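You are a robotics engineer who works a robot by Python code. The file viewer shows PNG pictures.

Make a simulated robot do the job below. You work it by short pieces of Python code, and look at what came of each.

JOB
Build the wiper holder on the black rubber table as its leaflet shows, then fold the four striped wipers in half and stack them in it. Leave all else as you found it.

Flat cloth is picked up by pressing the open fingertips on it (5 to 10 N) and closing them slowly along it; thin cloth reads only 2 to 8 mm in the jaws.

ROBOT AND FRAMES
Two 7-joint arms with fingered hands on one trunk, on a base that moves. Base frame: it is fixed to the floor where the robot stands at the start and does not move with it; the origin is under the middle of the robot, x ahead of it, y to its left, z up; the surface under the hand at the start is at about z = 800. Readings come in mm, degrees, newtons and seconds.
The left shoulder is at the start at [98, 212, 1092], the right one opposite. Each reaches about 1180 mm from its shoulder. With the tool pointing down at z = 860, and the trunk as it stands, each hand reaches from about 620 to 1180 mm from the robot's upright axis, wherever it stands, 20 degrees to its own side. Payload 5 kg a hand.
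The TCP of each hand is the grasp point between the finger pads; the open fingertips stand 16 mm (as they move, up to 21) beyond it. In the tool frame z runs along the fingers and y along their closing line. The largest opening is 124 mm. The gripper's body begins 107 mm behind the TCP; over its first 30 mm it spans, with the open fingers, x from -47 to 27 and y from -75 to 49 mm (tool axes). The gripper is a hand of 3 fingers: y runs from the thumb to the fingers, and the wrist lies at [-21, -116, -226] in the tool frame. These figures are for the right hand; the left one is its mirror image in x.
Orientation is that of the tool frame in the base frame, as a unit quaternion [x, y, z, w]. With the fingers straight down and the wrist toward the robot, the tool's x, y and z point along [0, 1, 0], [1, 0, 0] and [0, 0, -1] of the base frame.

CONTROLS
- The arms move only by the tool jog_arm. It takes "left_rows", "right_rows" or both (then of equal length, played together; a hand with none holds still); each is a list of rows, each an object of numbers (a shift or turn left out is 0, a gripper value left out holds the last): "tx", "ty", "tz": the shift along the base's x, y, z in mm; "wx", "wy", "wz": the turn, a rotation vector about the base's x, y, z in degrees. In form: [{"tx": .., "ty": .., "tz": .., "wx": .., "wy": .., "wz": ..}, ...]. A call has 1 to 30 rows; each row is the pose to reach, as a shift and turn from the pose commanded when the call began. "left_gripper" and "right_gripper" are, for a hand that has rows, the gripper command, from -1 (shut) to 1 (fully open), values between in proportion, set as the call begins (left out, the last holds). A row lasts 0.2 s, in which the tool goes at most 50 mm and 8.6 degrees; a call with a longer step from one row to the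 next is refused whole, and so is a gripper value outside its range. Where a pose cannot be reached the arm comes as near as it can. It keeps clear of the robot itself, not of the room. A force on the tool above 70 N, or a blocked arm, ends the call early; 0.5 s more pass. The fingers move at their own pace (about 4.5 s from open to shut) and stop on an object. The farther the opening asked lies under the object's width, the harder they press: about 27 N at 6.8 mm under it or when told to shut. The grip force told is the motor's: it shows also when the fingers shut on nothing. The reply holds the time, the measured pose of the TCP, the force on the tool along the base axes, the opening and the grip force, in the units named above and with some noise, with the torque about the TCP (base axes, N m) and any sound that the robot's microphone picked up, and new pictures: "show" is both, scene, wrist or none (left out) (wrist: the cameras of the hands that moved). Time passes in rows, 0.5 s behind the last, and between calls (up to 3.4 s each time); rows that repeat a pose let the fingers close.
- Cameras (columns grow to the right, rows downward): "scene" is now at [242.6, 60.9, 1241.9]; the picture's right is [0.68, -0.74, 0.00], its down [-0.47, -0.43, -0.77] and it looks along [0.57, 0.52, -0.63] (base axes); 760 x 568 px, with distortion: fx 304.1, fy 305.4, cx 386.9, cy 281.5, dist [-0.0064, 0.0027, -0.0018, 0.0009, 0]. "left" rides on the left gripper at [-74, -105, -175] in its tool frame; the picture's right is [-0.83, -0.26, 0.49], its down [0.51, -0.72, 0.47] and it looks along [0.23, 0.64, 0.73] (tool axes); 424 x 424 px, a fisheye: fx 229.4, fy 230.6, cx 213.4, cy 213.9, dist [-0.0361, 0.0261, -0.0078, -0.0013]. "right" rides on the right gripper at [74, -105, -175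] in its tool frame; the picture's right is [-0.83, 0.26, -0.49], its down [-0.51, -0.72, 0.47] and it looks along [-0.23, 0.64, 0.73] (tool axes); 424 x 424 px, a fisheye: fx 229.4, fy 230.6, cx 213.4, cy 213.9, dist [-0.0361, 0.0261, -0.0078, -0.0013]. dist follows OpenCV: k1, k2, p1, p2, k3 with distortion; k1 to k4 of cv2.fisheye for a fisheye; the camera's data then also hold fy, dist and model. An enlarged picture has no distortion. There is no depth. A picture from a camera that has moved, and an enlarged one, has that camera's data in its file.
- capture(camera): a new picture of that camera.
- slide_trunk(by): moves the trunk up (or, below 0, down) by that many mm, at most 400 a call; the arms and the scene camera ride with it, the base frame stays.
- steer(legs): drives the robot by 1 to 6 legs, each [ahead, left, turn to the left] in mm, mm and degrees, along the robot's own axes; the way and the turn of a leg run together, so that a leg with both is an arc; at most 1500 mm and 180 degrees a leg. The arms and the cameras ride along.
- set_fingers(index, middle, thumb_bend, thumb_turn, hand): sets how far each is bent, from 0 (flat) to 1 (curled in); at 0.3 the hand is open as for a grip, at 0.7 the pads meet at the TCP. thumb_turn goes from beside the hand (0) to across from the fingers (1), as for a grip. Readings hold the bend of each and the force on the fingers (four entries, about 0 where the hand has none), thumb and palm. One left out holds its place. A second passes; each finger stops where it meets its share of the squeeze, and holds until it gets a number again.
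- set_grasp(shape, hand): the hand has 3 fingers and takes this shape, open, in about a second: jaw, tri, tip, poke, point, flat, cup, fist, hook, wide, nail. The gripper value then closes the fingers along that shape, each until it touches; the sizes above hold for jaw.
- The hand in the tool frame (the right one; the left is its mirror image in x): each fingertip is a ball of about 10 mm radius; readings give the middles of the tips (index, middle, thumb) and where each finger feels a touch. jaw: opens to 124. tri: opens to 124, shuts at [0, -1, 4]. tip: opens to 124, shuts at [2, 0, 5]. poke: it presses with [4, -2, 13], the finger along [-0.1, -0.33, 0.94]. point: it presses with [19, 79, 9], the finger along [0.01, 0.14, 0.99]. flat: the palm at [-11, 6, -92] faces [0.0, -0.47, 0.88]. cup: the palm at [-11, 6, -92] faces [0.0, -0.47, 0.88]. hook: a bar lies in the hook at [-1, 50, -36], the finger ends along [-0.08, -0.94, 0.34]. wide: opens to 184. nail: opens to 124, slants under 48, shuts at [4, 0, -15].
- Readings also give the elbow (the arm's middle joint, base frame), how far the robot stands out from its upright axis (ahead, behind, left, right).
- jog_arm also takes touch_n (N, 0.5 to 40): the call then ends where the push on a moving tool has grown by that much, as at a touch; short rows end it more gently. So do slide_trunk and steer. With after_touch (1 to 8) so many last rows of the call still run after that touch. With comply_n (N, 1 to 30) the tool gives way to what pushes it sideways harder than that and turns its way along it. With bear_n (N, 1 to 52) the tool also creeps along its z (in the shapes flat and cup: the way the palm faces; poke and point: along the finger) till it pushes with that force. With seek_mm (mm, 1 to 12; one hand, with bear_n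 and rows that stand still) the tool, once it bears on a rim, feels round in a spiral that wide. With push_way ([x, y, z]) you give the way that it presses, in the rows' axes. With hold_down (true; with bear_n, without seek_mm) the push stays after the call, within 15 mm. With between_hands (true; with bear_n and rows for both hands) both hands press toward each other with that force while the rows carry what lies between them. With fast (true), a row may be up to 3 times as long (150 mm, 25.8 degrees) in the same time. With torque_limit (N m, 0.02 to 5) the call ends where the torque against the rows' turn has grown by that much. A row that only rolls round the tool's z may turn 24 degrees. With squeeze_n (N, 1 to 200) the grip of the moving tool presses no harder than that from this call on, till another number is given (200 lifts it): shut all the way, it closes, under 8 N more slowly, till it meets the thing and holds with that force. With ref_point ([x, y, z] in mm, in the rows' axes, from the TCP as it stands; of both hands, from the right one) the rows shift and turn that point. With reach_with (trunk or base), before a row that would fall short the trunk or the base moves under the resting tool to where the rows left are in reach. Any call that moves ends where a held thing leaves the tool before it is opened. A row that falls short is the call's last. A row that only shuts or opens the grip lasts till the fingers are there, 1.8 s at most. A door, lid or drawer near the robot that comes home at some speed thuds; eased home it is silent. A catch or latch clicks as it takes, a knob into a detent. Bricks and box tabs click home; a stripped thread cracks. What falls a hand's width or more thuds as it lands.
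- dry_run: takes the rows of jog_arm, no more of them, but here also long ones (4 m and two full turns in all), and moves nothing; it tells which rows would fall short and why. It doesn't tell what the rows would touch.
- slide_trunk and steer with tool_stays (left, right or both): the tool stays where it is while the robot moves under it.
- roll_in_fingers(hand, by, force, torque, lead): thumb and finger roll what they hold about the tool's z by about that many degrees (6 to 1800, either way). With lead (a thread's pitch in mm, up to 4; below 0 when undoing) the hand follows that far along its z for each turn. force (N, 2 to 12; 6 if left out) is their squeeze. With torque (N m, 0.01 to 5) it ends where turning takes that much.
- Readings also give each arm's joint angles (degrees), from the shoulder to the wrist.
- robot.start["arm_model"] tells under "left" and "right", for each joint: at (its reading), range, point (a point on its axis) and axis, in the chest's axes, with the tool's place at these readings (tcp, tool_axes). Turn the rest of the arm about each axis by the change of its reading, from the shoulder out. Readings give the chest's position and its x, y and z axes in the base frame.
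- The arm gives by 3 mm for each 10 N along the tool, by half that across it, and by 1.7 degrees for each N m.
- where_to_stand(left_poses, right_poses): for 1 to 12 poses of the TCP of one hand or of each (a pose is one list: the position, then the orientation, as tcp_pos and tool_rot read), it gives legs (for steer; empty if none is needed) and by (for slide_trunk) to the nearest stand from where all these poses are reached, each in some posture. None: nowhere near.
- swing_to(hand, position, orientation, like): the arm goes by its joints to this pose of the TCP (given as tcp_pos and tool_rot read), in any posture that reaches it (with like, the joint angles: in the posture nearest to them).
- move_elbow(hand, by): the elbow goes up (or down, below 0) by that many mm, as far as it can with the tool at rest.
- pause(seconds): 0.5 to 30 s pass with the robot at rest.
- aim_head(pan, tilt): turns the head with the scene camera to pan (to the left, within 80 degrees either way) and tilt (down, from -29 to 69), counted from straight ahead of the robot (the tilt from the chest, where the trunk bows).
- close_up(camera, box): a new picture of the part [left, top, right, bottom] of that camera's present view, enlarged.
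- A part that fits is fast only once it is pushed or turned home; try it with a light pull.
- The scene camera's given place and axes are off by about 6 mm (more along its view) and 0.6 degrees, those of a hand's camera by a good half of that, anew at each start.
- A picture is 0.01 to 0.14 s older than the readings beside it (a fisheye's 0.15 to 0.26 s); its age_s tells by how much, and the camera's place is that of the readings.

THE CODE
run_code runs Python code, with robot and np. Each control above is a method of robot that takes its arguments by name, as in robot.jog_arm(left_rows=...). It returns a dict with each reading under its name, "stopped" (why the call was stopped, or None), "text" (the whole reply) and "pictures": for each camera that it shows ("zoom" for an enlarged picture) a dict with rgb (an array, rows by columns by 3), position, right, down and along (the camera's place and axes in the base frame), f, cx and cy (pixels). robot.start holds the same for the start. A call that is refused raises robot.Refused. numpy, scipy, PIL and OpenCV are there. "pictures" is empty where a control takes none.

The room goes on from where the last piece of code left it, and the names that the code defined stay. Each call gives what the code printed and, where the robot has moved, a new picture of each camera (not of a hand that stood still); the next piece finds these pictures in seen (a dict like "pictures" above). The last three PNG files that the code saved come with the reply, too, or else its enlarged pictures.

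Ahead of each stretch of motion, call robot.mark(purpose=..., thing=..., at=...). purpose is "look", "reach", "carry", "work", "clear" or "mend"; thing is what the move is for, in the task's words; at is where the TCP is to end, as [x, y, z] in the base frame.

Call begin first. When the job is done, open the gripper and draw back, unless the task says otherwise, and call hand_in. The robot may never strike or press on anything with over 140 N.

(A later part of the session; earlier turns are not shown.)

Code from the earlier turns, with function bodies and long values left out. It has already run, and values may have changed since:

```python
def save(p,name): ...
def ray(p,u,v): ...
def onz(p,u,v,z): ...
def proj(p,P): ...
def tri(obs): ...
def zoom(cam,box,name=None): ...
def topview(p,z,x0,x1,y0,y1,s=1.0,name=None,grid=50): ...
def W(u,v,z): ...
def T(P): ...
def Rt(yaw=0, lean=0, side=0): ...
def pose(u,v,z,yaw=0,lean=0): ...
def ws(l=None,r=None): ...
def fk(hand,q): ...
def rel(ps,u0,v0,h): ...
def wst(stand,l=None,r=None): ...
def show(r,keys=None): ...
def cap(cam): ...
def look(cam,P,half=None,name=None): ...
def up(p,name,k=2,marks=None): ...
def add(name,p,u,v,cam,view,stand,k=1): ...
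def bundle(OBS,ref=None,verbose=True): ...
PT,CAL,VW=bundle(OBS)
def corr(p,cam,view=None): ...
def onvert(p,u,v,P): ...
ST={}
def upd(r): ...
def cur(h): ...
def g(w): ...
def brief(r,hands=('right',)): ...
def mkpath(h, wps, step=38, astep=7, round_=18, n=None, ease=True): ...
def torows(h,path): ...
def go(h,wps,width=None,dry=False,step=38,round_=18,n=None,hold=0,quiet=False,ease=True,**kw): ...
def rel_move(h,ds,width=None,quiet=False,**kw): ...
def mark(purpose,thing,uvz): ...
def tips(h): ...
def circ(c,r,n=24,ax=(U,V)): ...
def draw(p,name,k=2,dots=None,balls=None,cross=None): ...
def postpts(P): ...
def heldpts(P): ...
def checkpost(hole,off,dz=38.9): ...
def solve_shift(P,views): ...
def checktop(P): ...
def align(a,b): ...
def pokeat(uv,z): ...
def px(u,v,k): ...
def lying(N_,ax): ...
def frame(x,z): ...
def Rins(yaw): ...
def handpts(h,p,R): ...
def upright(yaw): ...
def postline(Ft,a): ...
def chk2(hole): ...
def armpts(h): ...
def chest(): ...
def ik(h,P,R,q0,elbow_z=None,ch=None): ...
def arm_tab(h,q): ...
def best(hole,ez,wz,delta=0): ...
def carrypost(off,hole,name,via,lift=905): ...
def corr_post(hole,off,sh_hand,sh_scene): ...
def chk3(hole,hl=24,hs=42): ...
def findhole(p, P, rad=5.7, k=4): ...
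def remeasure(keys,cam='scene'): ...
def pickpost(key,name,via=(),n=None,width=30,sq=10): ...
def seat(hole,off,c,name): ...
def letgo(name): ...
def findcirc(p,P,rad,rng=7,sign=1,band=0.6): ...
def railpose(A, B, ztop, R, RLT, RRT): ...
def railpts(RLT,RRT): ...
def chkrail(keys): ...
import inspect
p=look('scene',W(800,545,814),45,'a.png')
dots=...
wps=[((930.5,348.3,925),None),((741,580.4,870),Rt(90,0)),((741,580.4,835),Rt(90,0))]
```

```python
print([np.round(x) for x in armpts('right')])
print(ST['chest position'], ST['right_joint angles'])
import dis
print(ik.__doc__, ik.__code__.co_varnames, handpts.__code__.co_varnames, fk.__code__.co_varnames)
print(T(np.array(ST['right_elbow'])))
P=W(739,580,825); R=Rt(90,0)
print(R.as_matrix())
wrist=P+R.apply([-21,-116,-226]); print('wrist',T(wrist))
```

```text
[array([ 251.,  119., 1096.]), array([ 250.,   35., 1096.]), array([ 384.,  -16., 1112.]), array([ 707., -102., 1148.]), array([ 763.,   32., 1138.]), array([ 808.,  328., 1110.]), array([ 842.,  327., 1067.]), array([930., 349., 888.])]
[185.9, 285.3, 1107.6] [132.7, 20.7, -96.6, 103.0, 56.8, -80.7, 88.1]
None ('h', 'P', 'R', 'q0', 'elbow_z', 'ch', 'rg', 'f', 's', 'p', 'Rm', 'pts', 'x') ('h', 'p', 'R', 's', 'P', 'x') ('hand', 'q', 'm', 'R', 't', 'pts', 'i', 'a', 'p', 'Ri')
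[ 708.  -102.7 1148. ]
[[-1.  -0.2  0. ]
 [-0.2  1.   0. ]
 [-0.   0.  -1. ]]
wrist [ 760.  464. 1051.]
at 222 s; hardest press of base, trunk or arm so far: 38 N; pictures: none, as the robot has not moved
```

```python
mark('clear','back rail',(930,348,935))
r=rel_move('right',[(0,0,1),(0,0,2)],width=37,quiet=True)
mark('reach','front rail',(738.5,580,842))
wps=[((930.5,348.3,940),None),((775,545,925),Rt(78,0)),((738.5,580,875),Rt(90,0)),((738.5,580,842),Rt(90,0))]
r=go('right',wps)
print(tips('right')); print([np.round(x) for x in armpts('right')[[3,5]]])
p=look('scene',W(745,560,820),45); draw(p,'a.png',1,list(circ(W(738.5,552,814.5),6.6)))
q=look('right',W(745,560,820),45); draw(q,'b.png',1,list(circ(W(738.5,552,814.5),6.6)))
```

```text
t 227.5 stopped: None
  right uvz [739.2 580.6 842.3] rot [-0.1 -0.1 89.8] F [ 0.2 -0.1  0.1] Tq [-0.01, 0.02, 0.03] w 36.6 gf 0.0 tips [[9.0, 28.1, 5.0], [-16.7, 27.6, 5.2], [-0.1, -28.5, 2.9]] ff [0.0, 0.1, 0.1, 0.0, 0.0, 0.0] q [123.3, 5.6, -90.8, 96.6, 86.6, -52.3, 1.4]
  > right joints allow a turn about the tool's z of: [170.0, -140.0]
  > hardest press of base, trunk or arm so far: 38 N
  > stops so far: 1
[[607.1 731.6 837.3]
 [632.5 735.7 837.1]
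 [626.2 677.6 839.4]]
[array([ 730.,   23., 1076.]), array([ 759.,  465., 1068.])]
at 227 s; hardest press of base, trunk or arm so far: 38 N; pictures: scene, right, a.png, b.png
```

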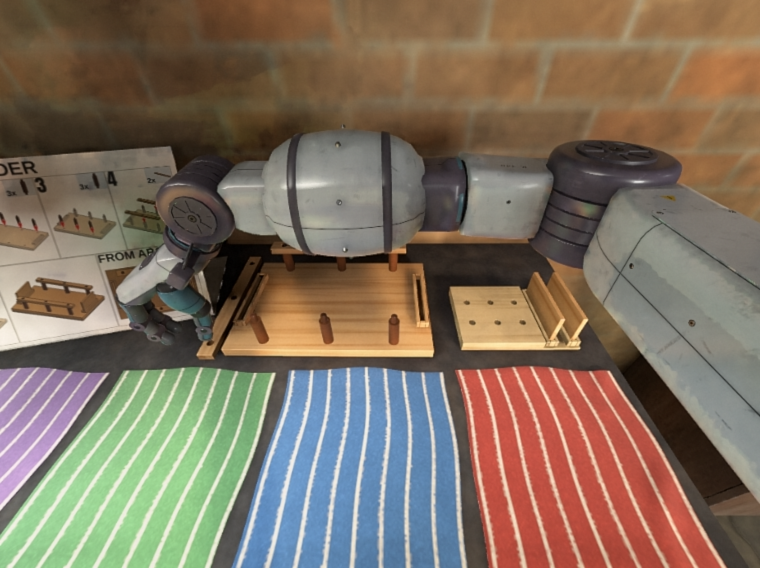

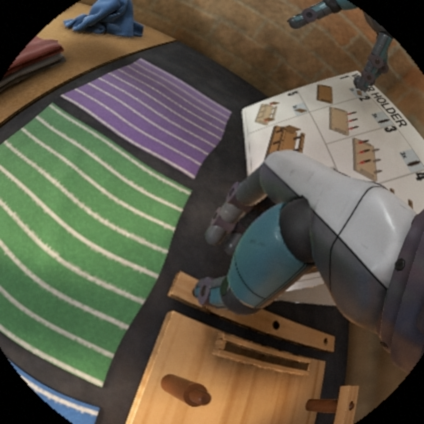

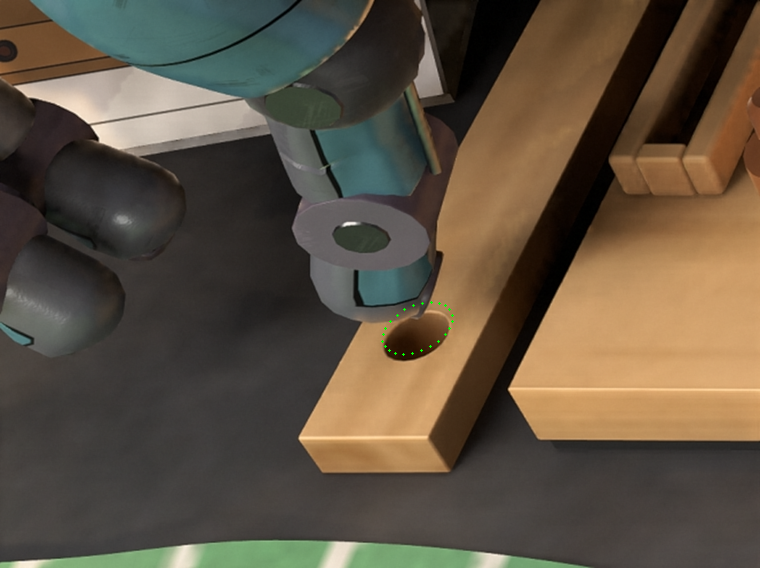

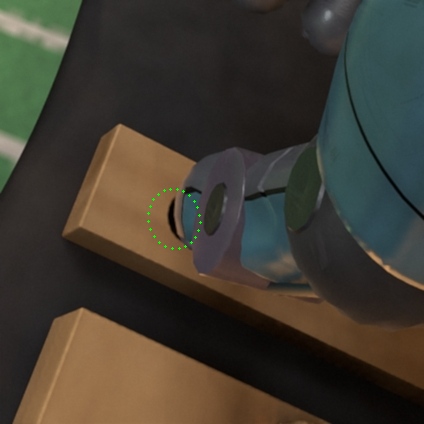

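```python
draw(p,'a.png',1,list(circ(W(738.5,552,814.5),6.6)),balls=tips('right'))
draw(q,'b.png',1,list(circ(W(738.5,552,814.5),6.6)),balls=tips('right'))
for P in tips('right'): print(T(P))
print(T(tri([(p,417,336),(q,196,216)])) if False else '')
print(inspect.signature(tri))
```

```text
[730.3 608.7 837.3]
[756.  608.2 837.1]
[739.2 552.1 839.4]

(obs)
at 227 s; hardest press of base, trunk or arm so far: 38 N; pictures: a.png, b.png
```

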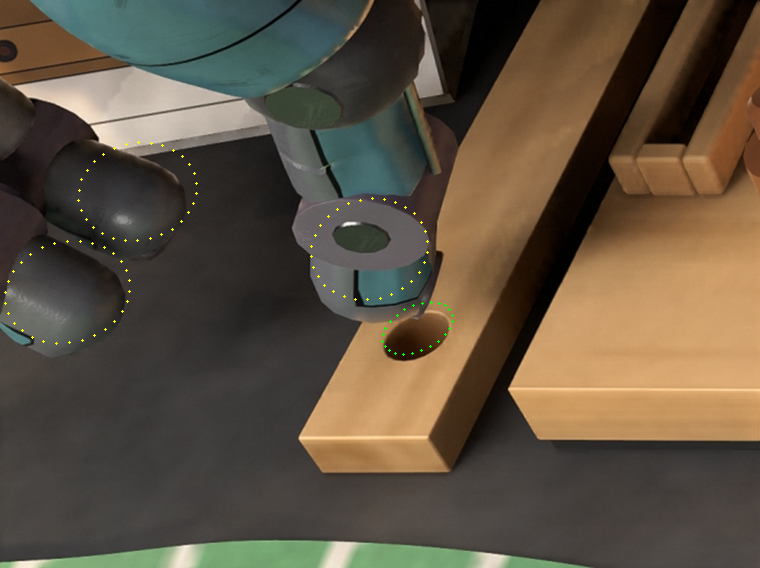

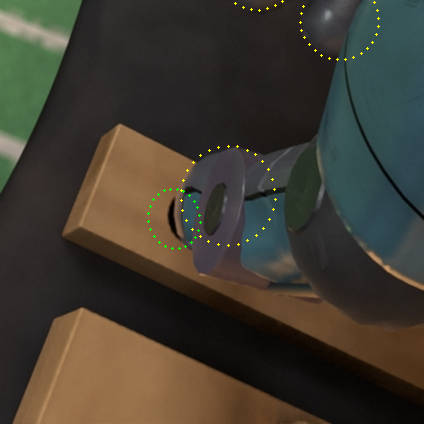

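```python
mark('work','front rail',(742,600,825))
r=rel_move('right',[(1.5,0,-4),(3,0,-8),(3,0,-12),(3,0,-16),(3,0,-19),(3,0,-22)],touch_n=4)
if r['stopped']:
    r=rel_move('right',[(0,0,0)]*3+[(0,d,0) for d in (2,6,11,16,19.5,21)],bear_n=6)
p=look('scene',W(790,560,820),60); draw(p,'a.png',1,list(circ(W(738.5,552,814.5),6.6)),balls=tips('right'))
```

```text
t 229.1 stopped: stopped in row 6 (right hand): the force on the tool changed by as much as was asked; the commanded pose now lies on the row's line, as far along as the tool got
  right uvz [741.8 580.3 828.2] rot [-0.2  0.  89.7] F [ 0.4 -0.2  1.1] Tq [-0.02, 0.03, 0.03] w 37.0 gf 0.1 tips [[9.0, 28.1, 5.0], [-16.7, 27.6, 5.2], [-0.1, -28.5, 2.9]] ff [0.0, 0.1, 0.0, 0.0, 0.6, 0.0] q [122.1, 5.6, -91.3, 96.1, 85.7, -51.8, 0.9]
  > right joints allow a turn about the tool's z of: [170.0, -130.0]
  > hardest press of base, trunk or arm so far: 38 N
  > stops so far: 1
  > stopped in row 6 (right hand): the force on the tool changed by as much as was asked; the commanded pose now lies on the row's line, as far along as the tool got
t 231.4 stopped: None
  right uvz [741.7 599.9 828.2] rot [-0.4  0.1 89.7] F [0.8 0.1 4.8] Tq [-0.12, -0.02, 0.06] w 38.0 gf 0.0 tips [[9.0, 28.1, 5.0], [-16.7, 27.6, 5.2], [-0.3, -28.2, 2.7]] ff [0.0, 0.0, 0.0, 0.0, 4.9, 0.1] q [122.0, 3.0, -91.1, 93.6, 85.4, -52.4, 1.0]
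  > right joints allow a turn about the tool's z of: [150.0, -110.0]
  > hardest press of base, trunk or arm so far: 38 N
  > stops so far: 1
at 232 s; hardest press of base, trunk or arm so far: 38 N; pictures: scene, right, a.png
```

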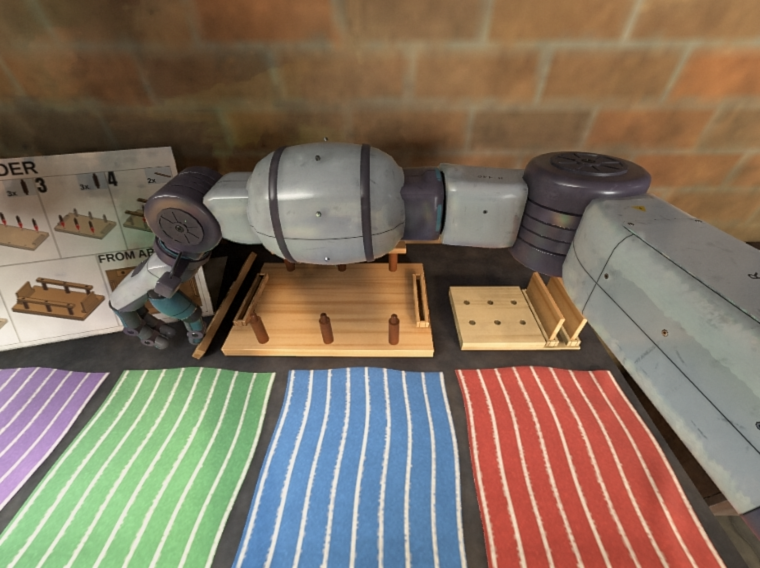

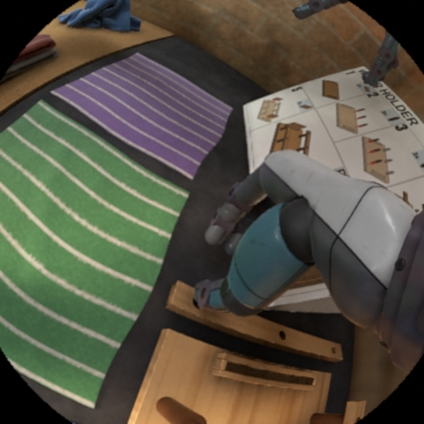

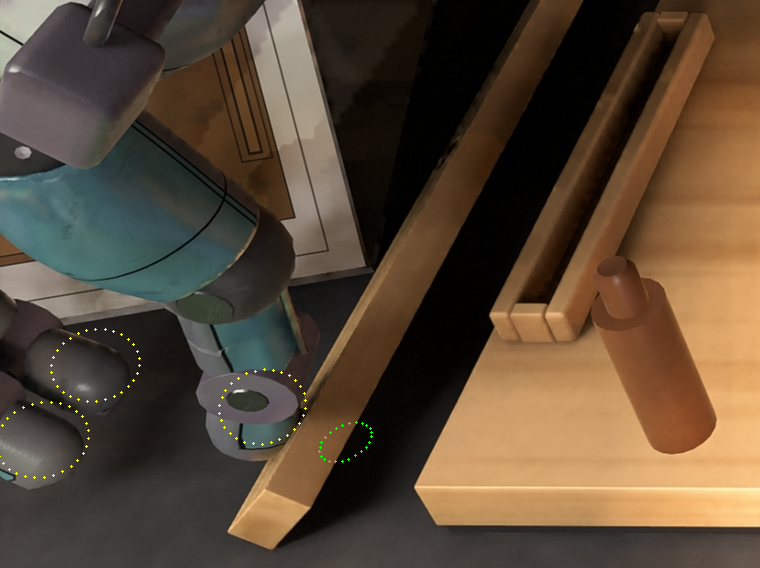

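```python
mark('mend','front rail',(742,563,828))
r=rel_move('right',[(0,-4,1.5),(0,-10,2.5),(0,-17,4),(0,-24,6),(0,-32,7),(0,-37,6)])
p=look('scene',W(790,560,820),60); draw(p,'a.png',1,list(circ(W(738.5,552,814.5),6.6)),balls=tips('right'))
q=look('right',W(745,540,820),45); draw(q,'b.png',1,list(circ(W(738.5,552,814.5),6.6)),balls=tips('right'))
```

```text
t 233.2 stopped: None
  right uvz [741.9 563.6 831.7] rot [-0.1 -0.3 89.7] F [ 0.1 -0.4  0.3] Tq [0.03, 0.02, 0.02] w 38.6 gf 0.1 tips [[9.0, 28.1, 5.0], [-16.7, 27.6, 5.2], [0.1, -30.1, 2.9]] ff [0.1, 0.1, 0.0, 0.1, 0.0, 0.1] q [121.6, 7.6, -90.3, 98.1, 85.3, -52.7, 0.7]
  > right joints allow a turn about the tool's z of: [170.0, -170.0]
  > hardest press of base, trunk or arm so far: 38 N
  > stops so far: 1
at 233 s; hardest press of base, trunk or arm so far: 38 N; pictures: scene, right, a.png, b.png
```

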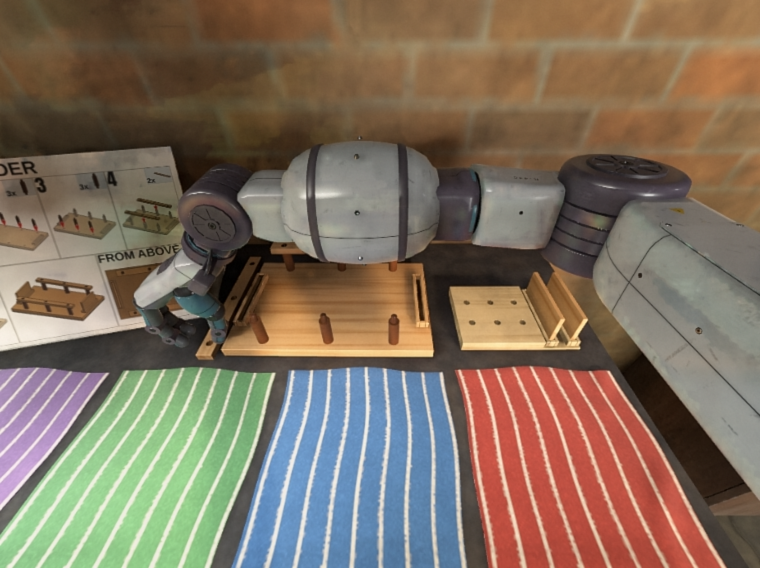

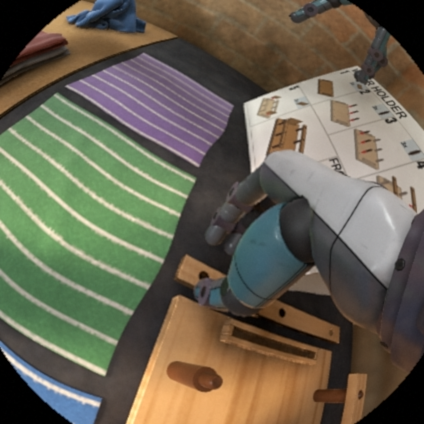

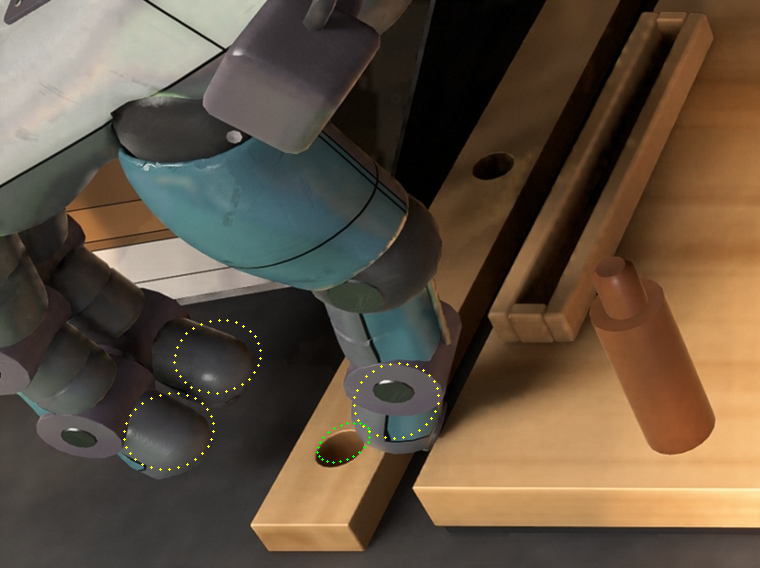

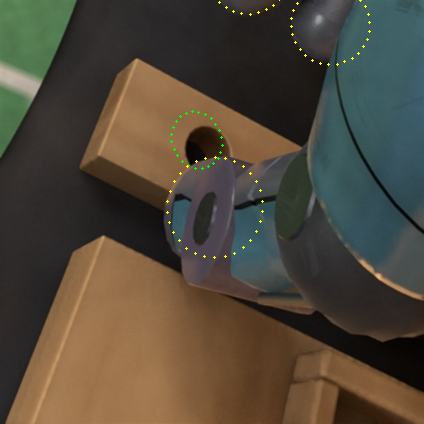

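```python
mark('work','front rail',(742,583,824))
r=rel_move('right',[(0,0,-2),(0,0,-4),(0,0,-6),(0,0,-8),(0,0,-10),(0,0,-12)],touch_n=2.5)
print(r.get('right_touch'))
q=look('right',W(745,540,820),45); draw(q,'b.png',1,list(circ(W(738.5,552,814.5),6.6)),balls=tips('right'))
```

```text
t 234.9 stopped: stopped in row 6 (right hand): the force on the tool changed by as much as was asked; the commanded pose now lies on the row's line, as far along as the tool got
  right uvz [741.7 564.9 823.8] rot [-0.2  0.  89.7] F [0.4 1.8 0.8] Tq [-0.01, 0.03, 0.04] w 37.0 gf 0.0 tips [[9.0, 28.1, 5.0], [-16.7, 27.6, 5.2], [-0.8, -27.8, 2.7]] ff [0.1, 0.0, 0.0, 0.1, 2.3, 0.0] q [121.4, 7.4, -91.1, 97.8, 85.0, -52.0, 0.7]
  > right joints allow a turn about the tool's z of: [170.0, -170.0]
  > hardest press of base, trunk or arm so far: 38 N
  > stops so far: 1
  > stopped in row 6 (right hand): the force on the tool changed by as much as was asked; the commanded pose now lies on the row's line, as far along as the tool got
[None, None, [-0.7, -39.2, 1.5]]
at 235 s; hardest press of base, trunk or arm so far: 38 N; pictures: scene, right, b.png
```

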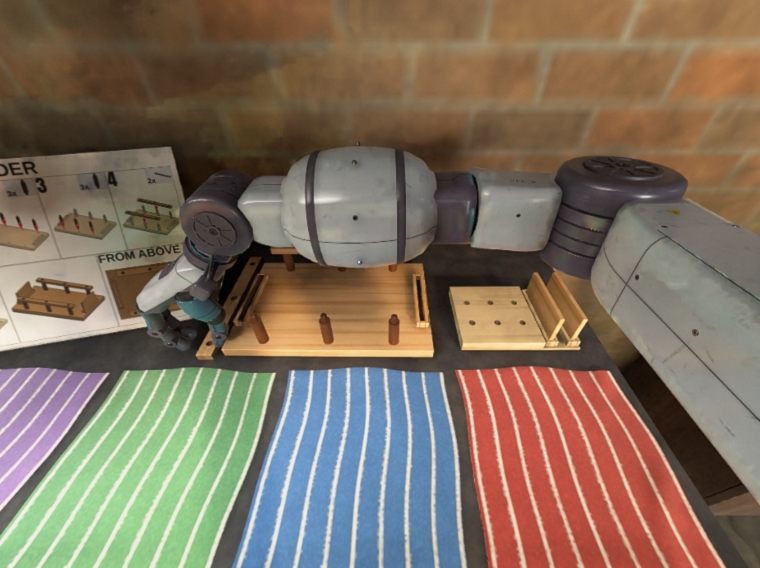

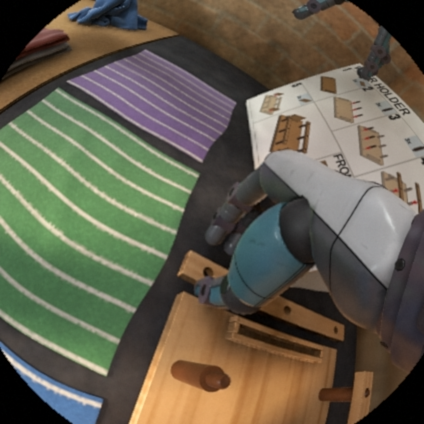

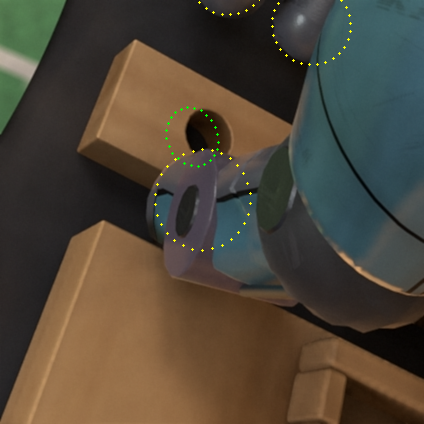

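```python
r=rel_move('right',[(0,d,0) for d in (3,7,11,15,19,21)],touch_n=8)
print(r.get('right_touch'))
p=look('scene',W(790,560,820),60); draw(p,'a.png',1,list(circ(W(738.5,552,814.5),6.6)),balls=tips('right'))
q=look('right',W(790,560,820),90); draw(q,'b.png',1,list(circ(W(738.5,552,814.5),6.6)),balls=tips('right'))
```

```text
t 236.6 stopped: None
  right uvz [742.1 584.4 824.4] rot [-0.2  0.  89.7] F [ 0.3 -1.   1. ] Tq [-0.01, 0.09, 0.05] w 37.0 gf 0.0 tips [[9.0, 28.1, 5.0], [-16.7, 27.6, 5.2], [0.3, -29.0, 4.3]] ff [0.1, 0.0, 0.0, 0.0, 1.0, 0.1] q [121.2, 5.1, -90.8, 95.5, 84.9, -52.3, 0.8]
  > right joints allow a turn about the tool's z of: [160.0, -130.0]
  > hardest press of base, trunk or arm so far: 38 N
  > stops so far: 1
[None, None, [-1.1, -24.3, 12.9]]
at 237 s; hardest press of base, trunk or arm so far: 38 N; pictures: scene, right, a.png, b.png
```

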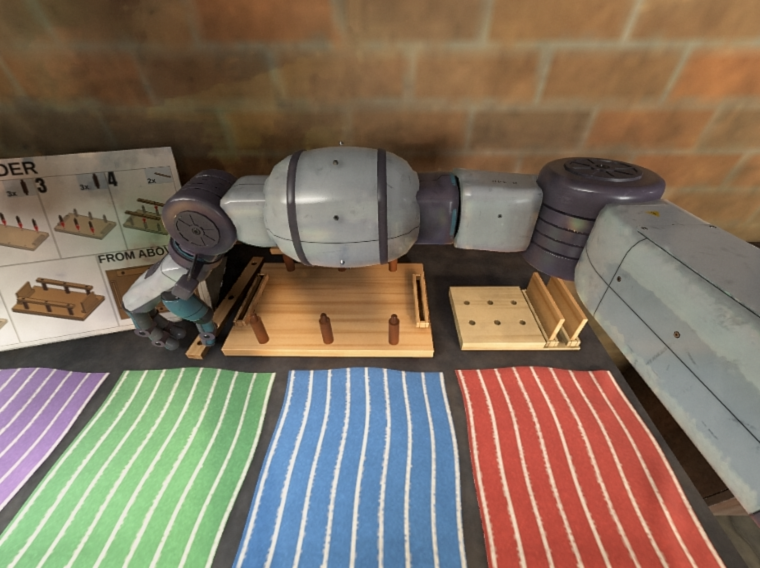

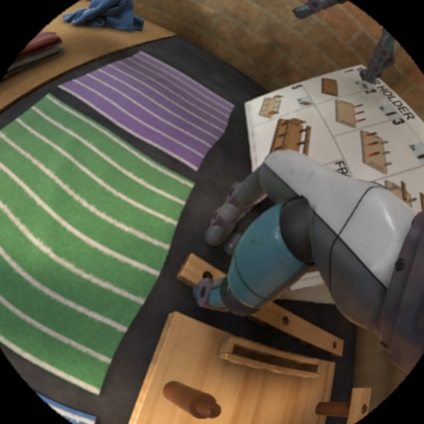

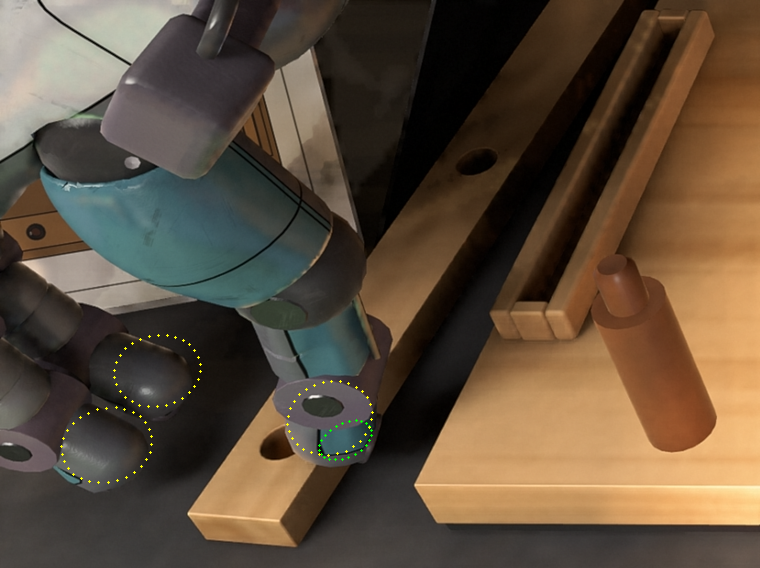

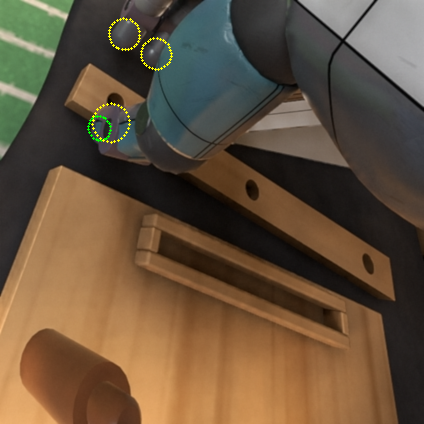

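```python
for nm,(x,y) in dict(near=(284,443),mid=(476,161.5),cL=(188,514),cR=(281,519)).items(): print(nm,T(onz(p,x,y,814.5)))
for nm,(x,y) in dict(mid=(251.5,190),far=(368.5,264),cL=(89,65),cR=(66,102),fL=(388,257),fR=(394,299)).items(): print(nm,T(onz(q,x,y,814.5)),T(onz(q,x,y,817.5)))
print('board corner',T(onz(q,61,167,823.8)),T(onz(q,61,167,826.8)),T(onz(p,415,484,823.8)))
print('slot', T(onz(q,143,216,835.8)),T(onz(q,346,311,835.8)))
```

```text
near [737.4 568.4 814.5]
mid [846.6 557.3 814.5]
cL [714.3 583.4 814.5]
cR [712.7 557.9 814.5]
mid [850.9 559.9 814.5] [847.9 558.5 817.5]
far [960.5 550.5 814.5] [955.7 549.4 817.5]
cL [720.1 583.2 814.5] [719.3 581.5 817.5]
cR [715.4 556.6 814.5] [714.7 555.3 817.5]
fL [984.8 561.6 814.5] [979.6 560.2 817.5]
fR [983.  536.6 814.5] [977.8 535.7 817.5]
board corner [722.5 523.4 823.8] [721.6 522.6 826.8] [717.2 520.8 823.8]
slot [764.1 515.8 835.8] [900.6 513.6 835.8]
at 237 s; hardest press of base, trunk or arm so far: 38 N; pictures: none, as the robot has not moved
```

```python
R=Rt(84.5,1.5); print('thumb dz',R.apply([0,-28,0])[2])
mark('reach','front rail',(766,571.5,817))
r=go('right',[((744,577,826),Rt(88,0.7)),((766,571.8,825),R),((766,571.8,814),R)],step=6,round_=4,touch_n=3.5)
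print(r.get('right_touch'))
p=look('scene',W(790,560,820),60); draw(p,'a.png',1,balls=tips('right'))
q=look('right',W(770,560,820),60); draw(q,'b.png',1,balls=tips('right'))
```

```text
thumb dz -0.7329545526204486
t 239.1 stopped: stopped in row 9 (right hand): the force on the tool changed by as much as was asked; the commanded pose now lies on the row's line, as far along as the tool got
  right uvz [765.6 572.1 817.2] rot [ 1.2 -1.1 84.7] F [ 0.8 -0.4  0.6] Tq [0.02, 0.13, 0.09] w 37.0 gf 0.1 tips [[9.0, 28.1, 5.0], [-16.7, 27.6, 5.2], [0.3, -29.0, 4.3]] ff [0.0, 0.0, 0.0, 0.1, 0.3, 0.0] q [120.6, 7.3, -91.4, 95.7, 82.1, -50.1, 4.7]
  > right joints allow a turn about the tool's z of: [170.0, -170.0]
  > hardest press of base, trunk or arm so far: 38 N
  > stops so far: 1
  > stopped in row 9 (right hand): the force on the tool changed by as much as was asked; the commanded pose now lies on the row's line, as far along as the tool got
[None, None, [3.9, -34.5, 15.7]]
at 239 s; hardest press of base, trunk or arm so far: 38 N; pictures: scene, right, a.png, b.png
```

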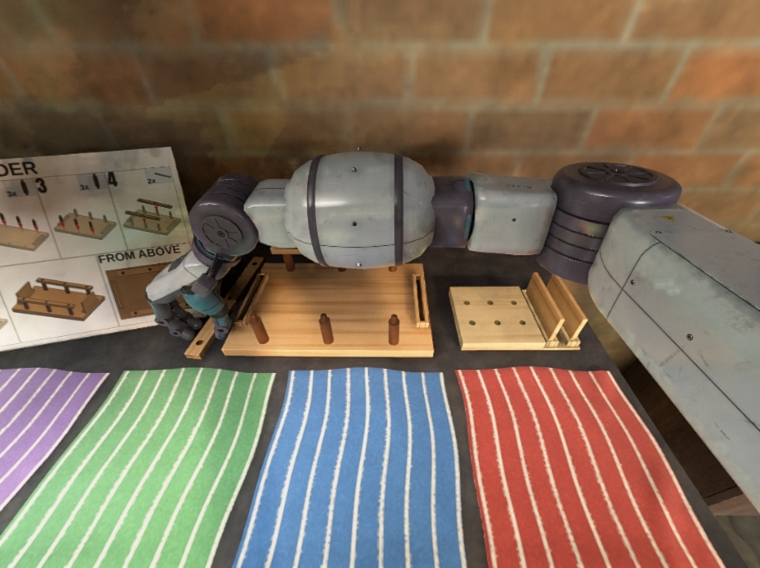

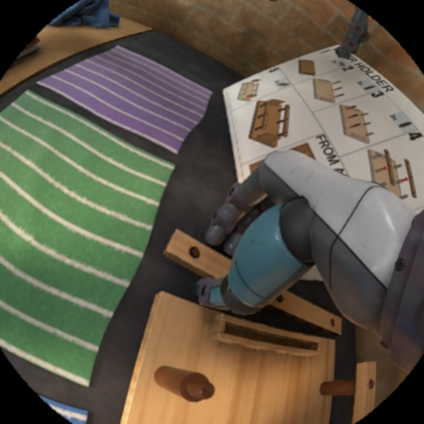

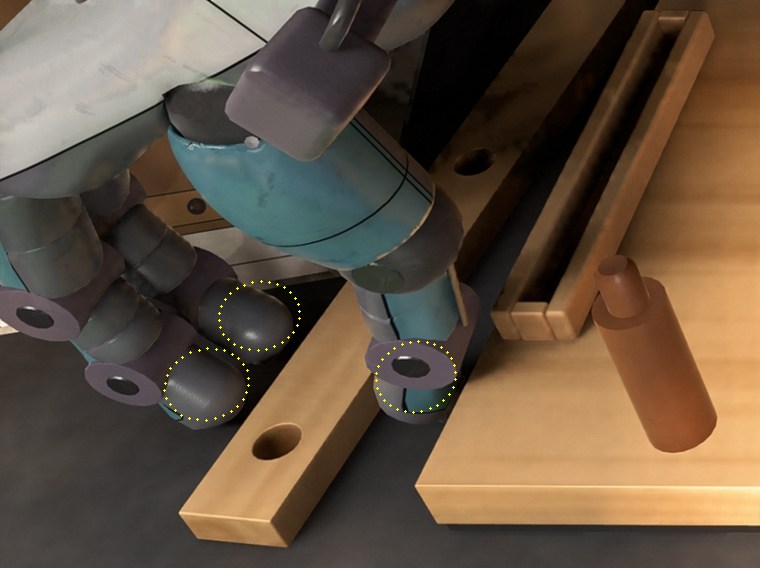

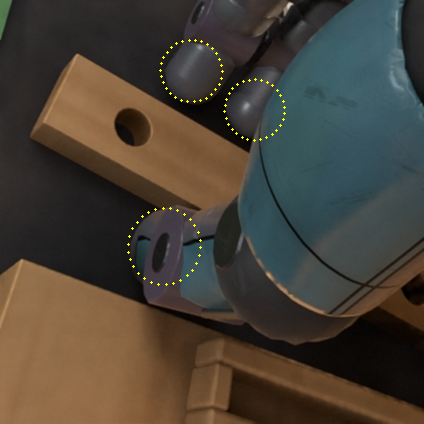

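```python
mark('reach','front rail',(765.6,569,817))
r=rel_move('right',[(0,-1,0),(0,-2.5,0),(0,-3,0),(0,-3,0),(0,-3,0),(0,-3,0)],width=0,squeeze_n=18,bear_n=4)
print(r.get('right_touch'))
mark('carry','front rail',(765.6,567,850))
r=rel_move('right',[(0,0,2),(0,0,5),(0,-0.5,10),(0,-1,17),(0,-2,25),(0,-2,33)])
print(r.get('right_touch'))
p=look('scene',W(830,560,840),110,'a.png')
q=look('right',W(830,560,840),130,'b.png')
```

```text
t 240.5 stopped: None
  right uvz [765.7 568.7 816.7] rot [ 1.2 -1.1 84.7] F [ 0.6 -1.6  3.8] Tq [-0.07, 0.08, 0.07] w 22.1 gf 17.8 tips [[8.4, 19.1, 4.7], [-14.9, 20.2, 5.4], [-0.5, -21.2, 3.4]] ff [9.6, 5.6, 0.0, 0.0, 17.2, 0.0] q [120.5, 7.6, -91.3, 96.0, 82.1, -50.2, 4.7]
  > right joints allow a turn about the tool's z of: [170.0, -170.0]
  > hardest press of base, trunk or arm so far: 38 N
  > stops so far: 1
[[8.6, 12.3, 5.1], [-15.0, 12.9, 4.2], [0.3, -14.7, 6.5]]
t 242.2 stopped: None
  right uvz [765.6 567.1 848.2] rot [ 1.2 -1.1 84.7] F [ 0.5 -0.2  0.4] Tq [-0.04, -0.06, 0.0] w 16.5 gf 18.3 tips [[7.9, 16.9, 5.1], [-15.3, 12.8, 1.9], [0.4, -12.8, 2.0]] ff [9.7, 4.9, 0.0, 0.0, 10.3, 0.0] q [122.1, 7.9, -89.3, 96.7, 83.7, -52.2, 4.9]
  > right joints allow a turn about the tool's z of: [170.0, -170.0]
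  > hardest press of base, trunk or arm so far: 38 N
  > stops so far: 1
[[11.1, 16.8, 16.9], [-10.3, 9.0, 13.6], [0.4, -5.5, 5.7]]
at 242 s; hardest press of base, trunk or arm so far: 38 N; pictures: scene, right, a.png, b.png
```

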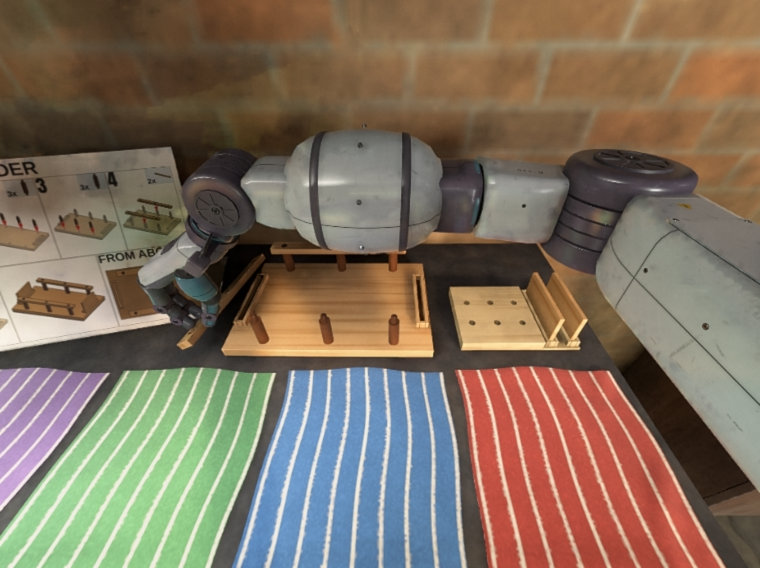

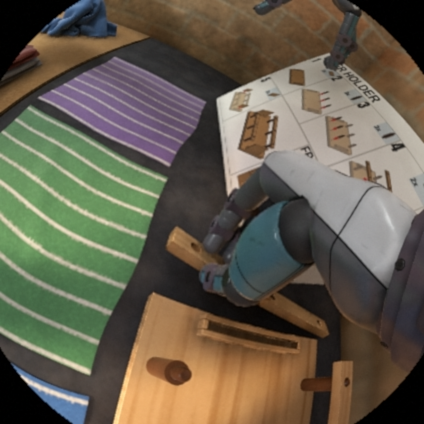

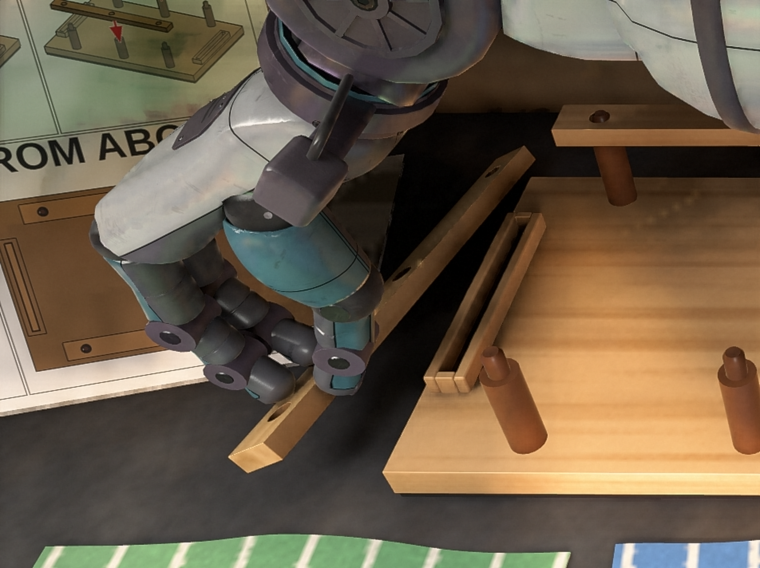

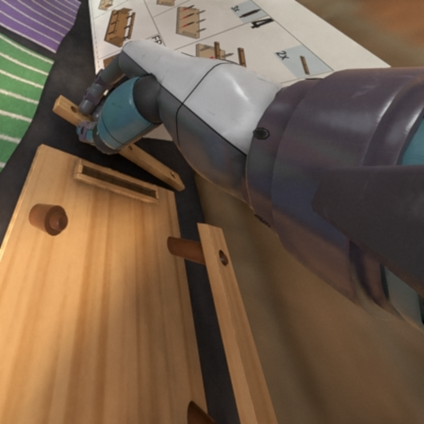

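```python
p=look('scene',W(760,567,835),45); draw(p,'a.png',1,balls=tips('right'))
q=look('right',W(755,567,835),45); draw(q,'b.png',1,balls=tips('right'))
q2=look('right',W(940,545,825),60,'c.png')
```

```text
at 242 s; hardest press of base, trunk or arm so far: 38 N; pictures: a.png, b.png, c.png
```

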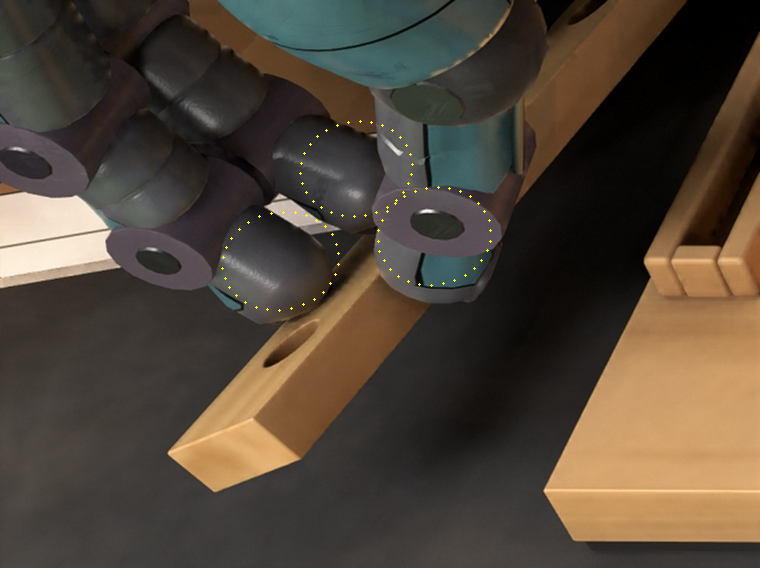

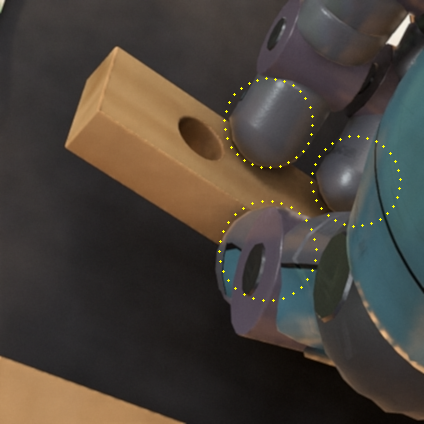

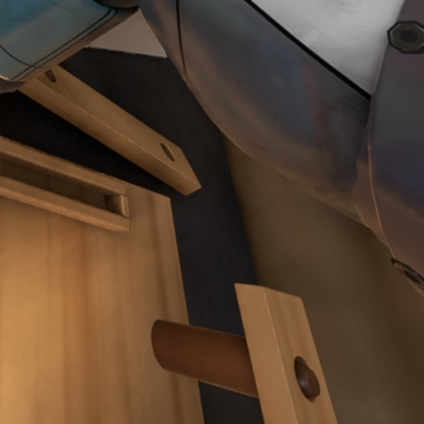

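```python
def tr2(a,pa,b,pb):
    o=tri([(a,*pa),(b,*pb)])
    return o
try:
    print(tr2(p,(169,454),q,(117,46)))
except Exception as e: print(e)
for pa,pb in [((169,454),(117,46)),((258,418),(101,107)),((302,459),(67,146))]:
    o=tr2(p,pa,q,pb); P=o[0] if isinstance(o,tuple) else o
    print(T(P), o[1] if isinstance(o,tuple) else '')
p2=look('scene',W(940,545,825),50,'a.png')
```

```text
(array([603.4, 720.7, 825.1]), [0.14557502233066724, 0.14557502233078845])
[724.6 598.6 825.1] [0.14557502233066724, 0.14557502233078845]
[722.5 573.2 839.6] [0.09551085230390247, 0.09551085230389705]
[720.5 567.6 829.2] [0.45459255135786986, 0.4545925513580309]
at 242 s; hardest press of base, trunk or arm so far: 38 N; pictures: a.png
```

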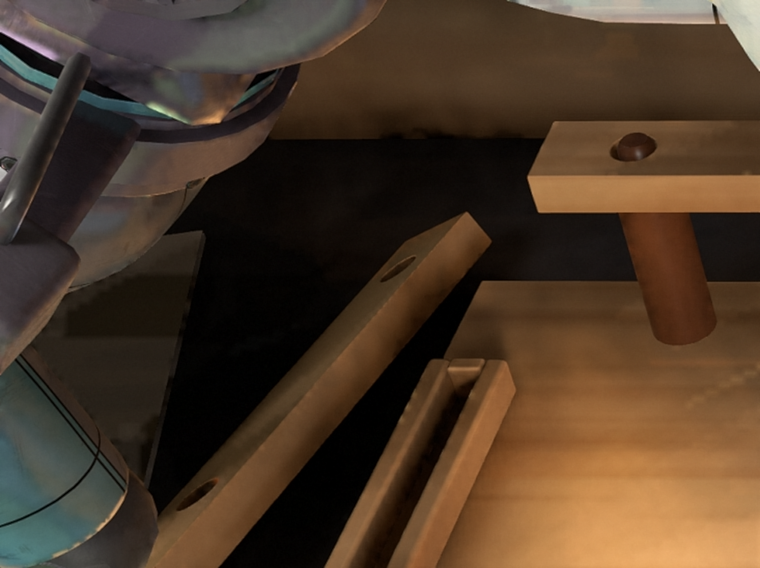

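```python
for pa,pb in [((404,241),(185,149)),((467,212),(201,187)),((491,240),(186,195))]:
    o=tr2(p2,pa,q2,pb); print(T(o[0]),o[1])
```

```text
[975.8 553.2 819.1] [3.4793063753714377, 3.4793063753713525]
[980.7 533.2 824.1] [1.4561005270787581, 1.4561005270790066]
[982.7 529.7 811.7] [1.341576017232578, 1.341576017232714]
at 242 s; hardest press of base, trunk or arm so far: 38 N; pictures: none, as the robot has not moved
```

```python
mark('mend','front rail',(678,578,838))
r=rel_move('right',[(-3,-2,1),(-10,-2,3),(-22,-1,4),(-38,1.5,4),(-55,4.5,4),(-70,7.5,3),(-81,9.5,0),(-87,10.5,-4),(-88,11,-8),(-88,11,-11)])
print(r.get('right_touch'))
p=look('scene',W(765,570,815),100,'a.png')
q=look('right',W(700,570,815),80,'b.png')
```

```text
t 243.1 stopped: stopped in row 3 (right hand): the held thing left the tool; the commanded pose is now the measured one
  right uvz [749.5 565.8 852.3] rot [ 1.3 -1.2 84.7] F [ 0.3 -0.1  0.3] Tq [-0.03, 0.05, 0.05] w 4.0 gf 0.0 tips [[8.4, 10.9, 5.2], [-14.9, 9.8, 5.8], [-0.1, -11.5, 2.8]] ff [0.1, 0.0, 0.0, 0.1, 0.1, 0.1] q [122.8, 8.3, -89.8, 99.0, 82.7, -51.9, 7.5]
  > right joints allow a turn about the tool's z of: [170.0, -170.0]
  > hardest press of base, trunk or arm so far: 38 N
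  > stops so far: 1
  > stopped in row 3 (right hand): the held thing left the tool; the commanded pose is now the measured one
None
at 243 s; hardest press of base, trunk or arm so far: 38 N; pictures: scene, right, a.png, b.png
```

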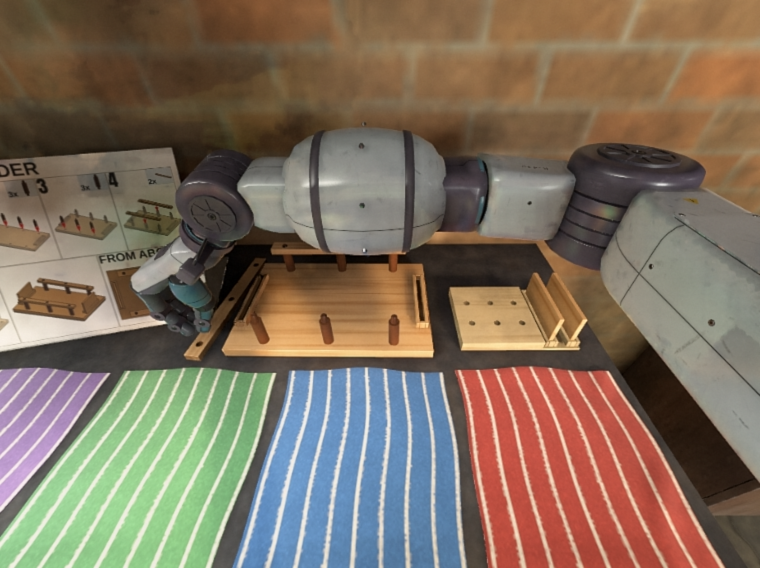

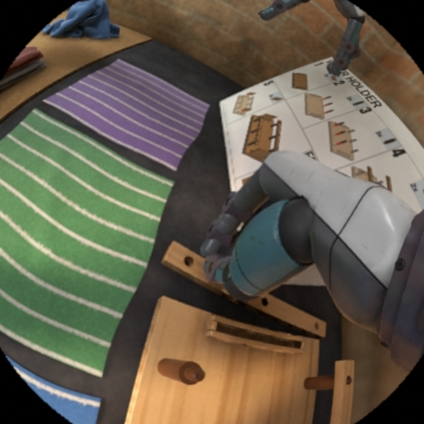

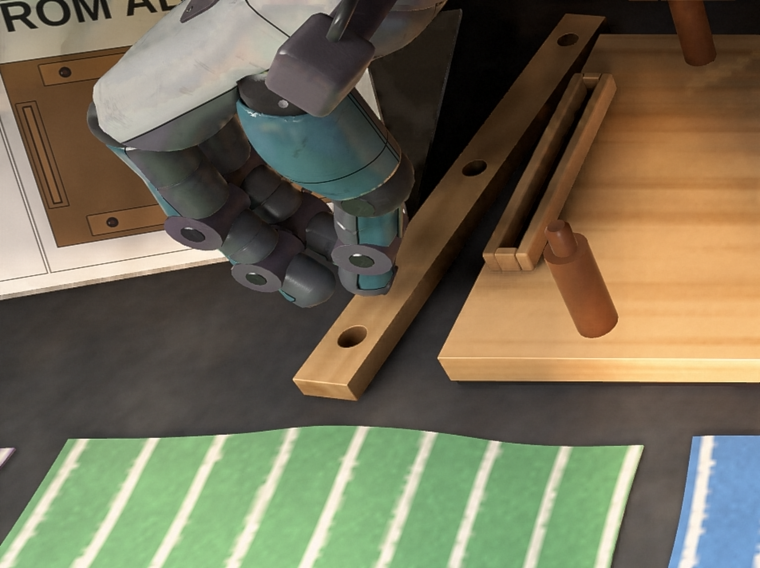

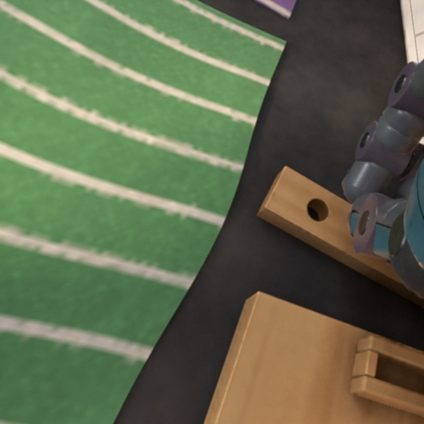

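```python
for nm,(x,y) in dict(near=(352,337),mid=(474,168),far=(568,39.5),cL=(292,379),cR=(346,384)).items(): print(nm,T(onz(p,x,y,814)))
for nm,(x,y) in dict(near=(317,210),cL=(285,165),cR=(258,213)).items(): print(nm,T(onz(q,x,y,814)))
S=[(80,439),(155,437),(225,434),(296,428),(367,426),(432,432),(496,441),(565,446)]
Q=[(282,47),(268,81),(254,121),(241,168),(224,221),(191,283),(149,353)]
for a,b in zip(S,Q):
    o=tr2(p,a,q,b); print(T(onz(p,*a,804)),T(onz(q,*b,804)),T(o[0]),o[1][0])
print(ST['text'][-300:] if 'text' in ST else '')
```

```text
near [735.2 571.  814. ]
mid [844.  556.5 814. ]
far [952.3 541.4 814. ]
cL [712.5 587.2 814. ]
cR [709.9 562.  814. ]
near [736.3 573.5 814. ]
cL [713.4 589.7 814. ]
cR [708.6 560.2 814. ]
[688.8 671.7 804. ] [689.9 671.5 804. ] [690.1 673.7 801.8] 0.09460786421008706
[689.7 639.8 804. ] [690.2 642.2 804. ] [690.3 641.4 803.6] 0.9291144971332931
[691.2 610.2 804. ] [691.6 612.8 804. ] [692.  612.4 802.9] 1.0350930788492707
[694.1 580.7 804. ] [694.8 583.7 804. ] [695.4 583.7 801.8] 1.1104794945879248
[695.1 550.1 804. ] [696.8 554.7 804. ] [698.2 555.6 798.3] 1.5382109900399272
[692.1 520.5 804. ] [693.6 524.2 804. ] [694.9 524.7 798.7] 1.0639669241323229
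[687.6 490.9 804. ] [689.1 495.2 804. ] [690.4 495.1 798.3] 1.2232506538273373
at 243 s; hardest press of base, trunk or arm so far: 38 N; pictures: none, as the robot has not moved
```

```python
R=Rt(82.3,0.3)
mark('mend','front rail',(753,570.5,817))
r=go('right',[((752,570,845),R),((753,570.8,838),R)],width=38,n=5,hold=0,quiet=True)
r=go('right',[((753,570.8,826),R),((753,570.8,813),R)],step=5,round_=2,touch_n=3.5)
print(r.get('right_touch'))
p=look('scene',W(760,567,820),45); draw(p,'a.png',1,balls=tips('right'))
q=look('right',W(755,567,820),45); draw(q,'b.png',1,balls=tips('right'))
```

```text
t 246.6 stopped: stopped in row 7 (right hand): the force on the tool changed by as much as was asked; the commanded pose now lies on the row's line, as far along as the tool got
  right uvz [753.1 570.9 816. ] rot [-0.  -0.4 82.2] F [ 0.1 -0.4  0.3] Tq [0.04, 0.03, 0.03] w 38.9 gf 0.0 tips [[8.9, 27.3, 5.5], [-14.6, 28.5, 5.4], [0.0, -28.4, 3.0]] ff [0.0, 0.0, 0.0, 0.0, 0.0, 0.1] q [121.0, 7.0, -91.9, 97.9, 78.2, -51.6, 11.1]
  > right joints allow a turn about the tool's z of: [160.0, -170.0]
  > hardest press of base, trunk or arm so far: 38 N
  > stops so far: 1
  > stopped in row 7 (right hand): the force on the tool changed by as much as was asked; the commanded pose now lies on the row's line, as far along as the tool got
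None
at 247 s; hardest press of base, trunk or arm so far: 38 N; pictures: scene, right, a.png, b.png
```

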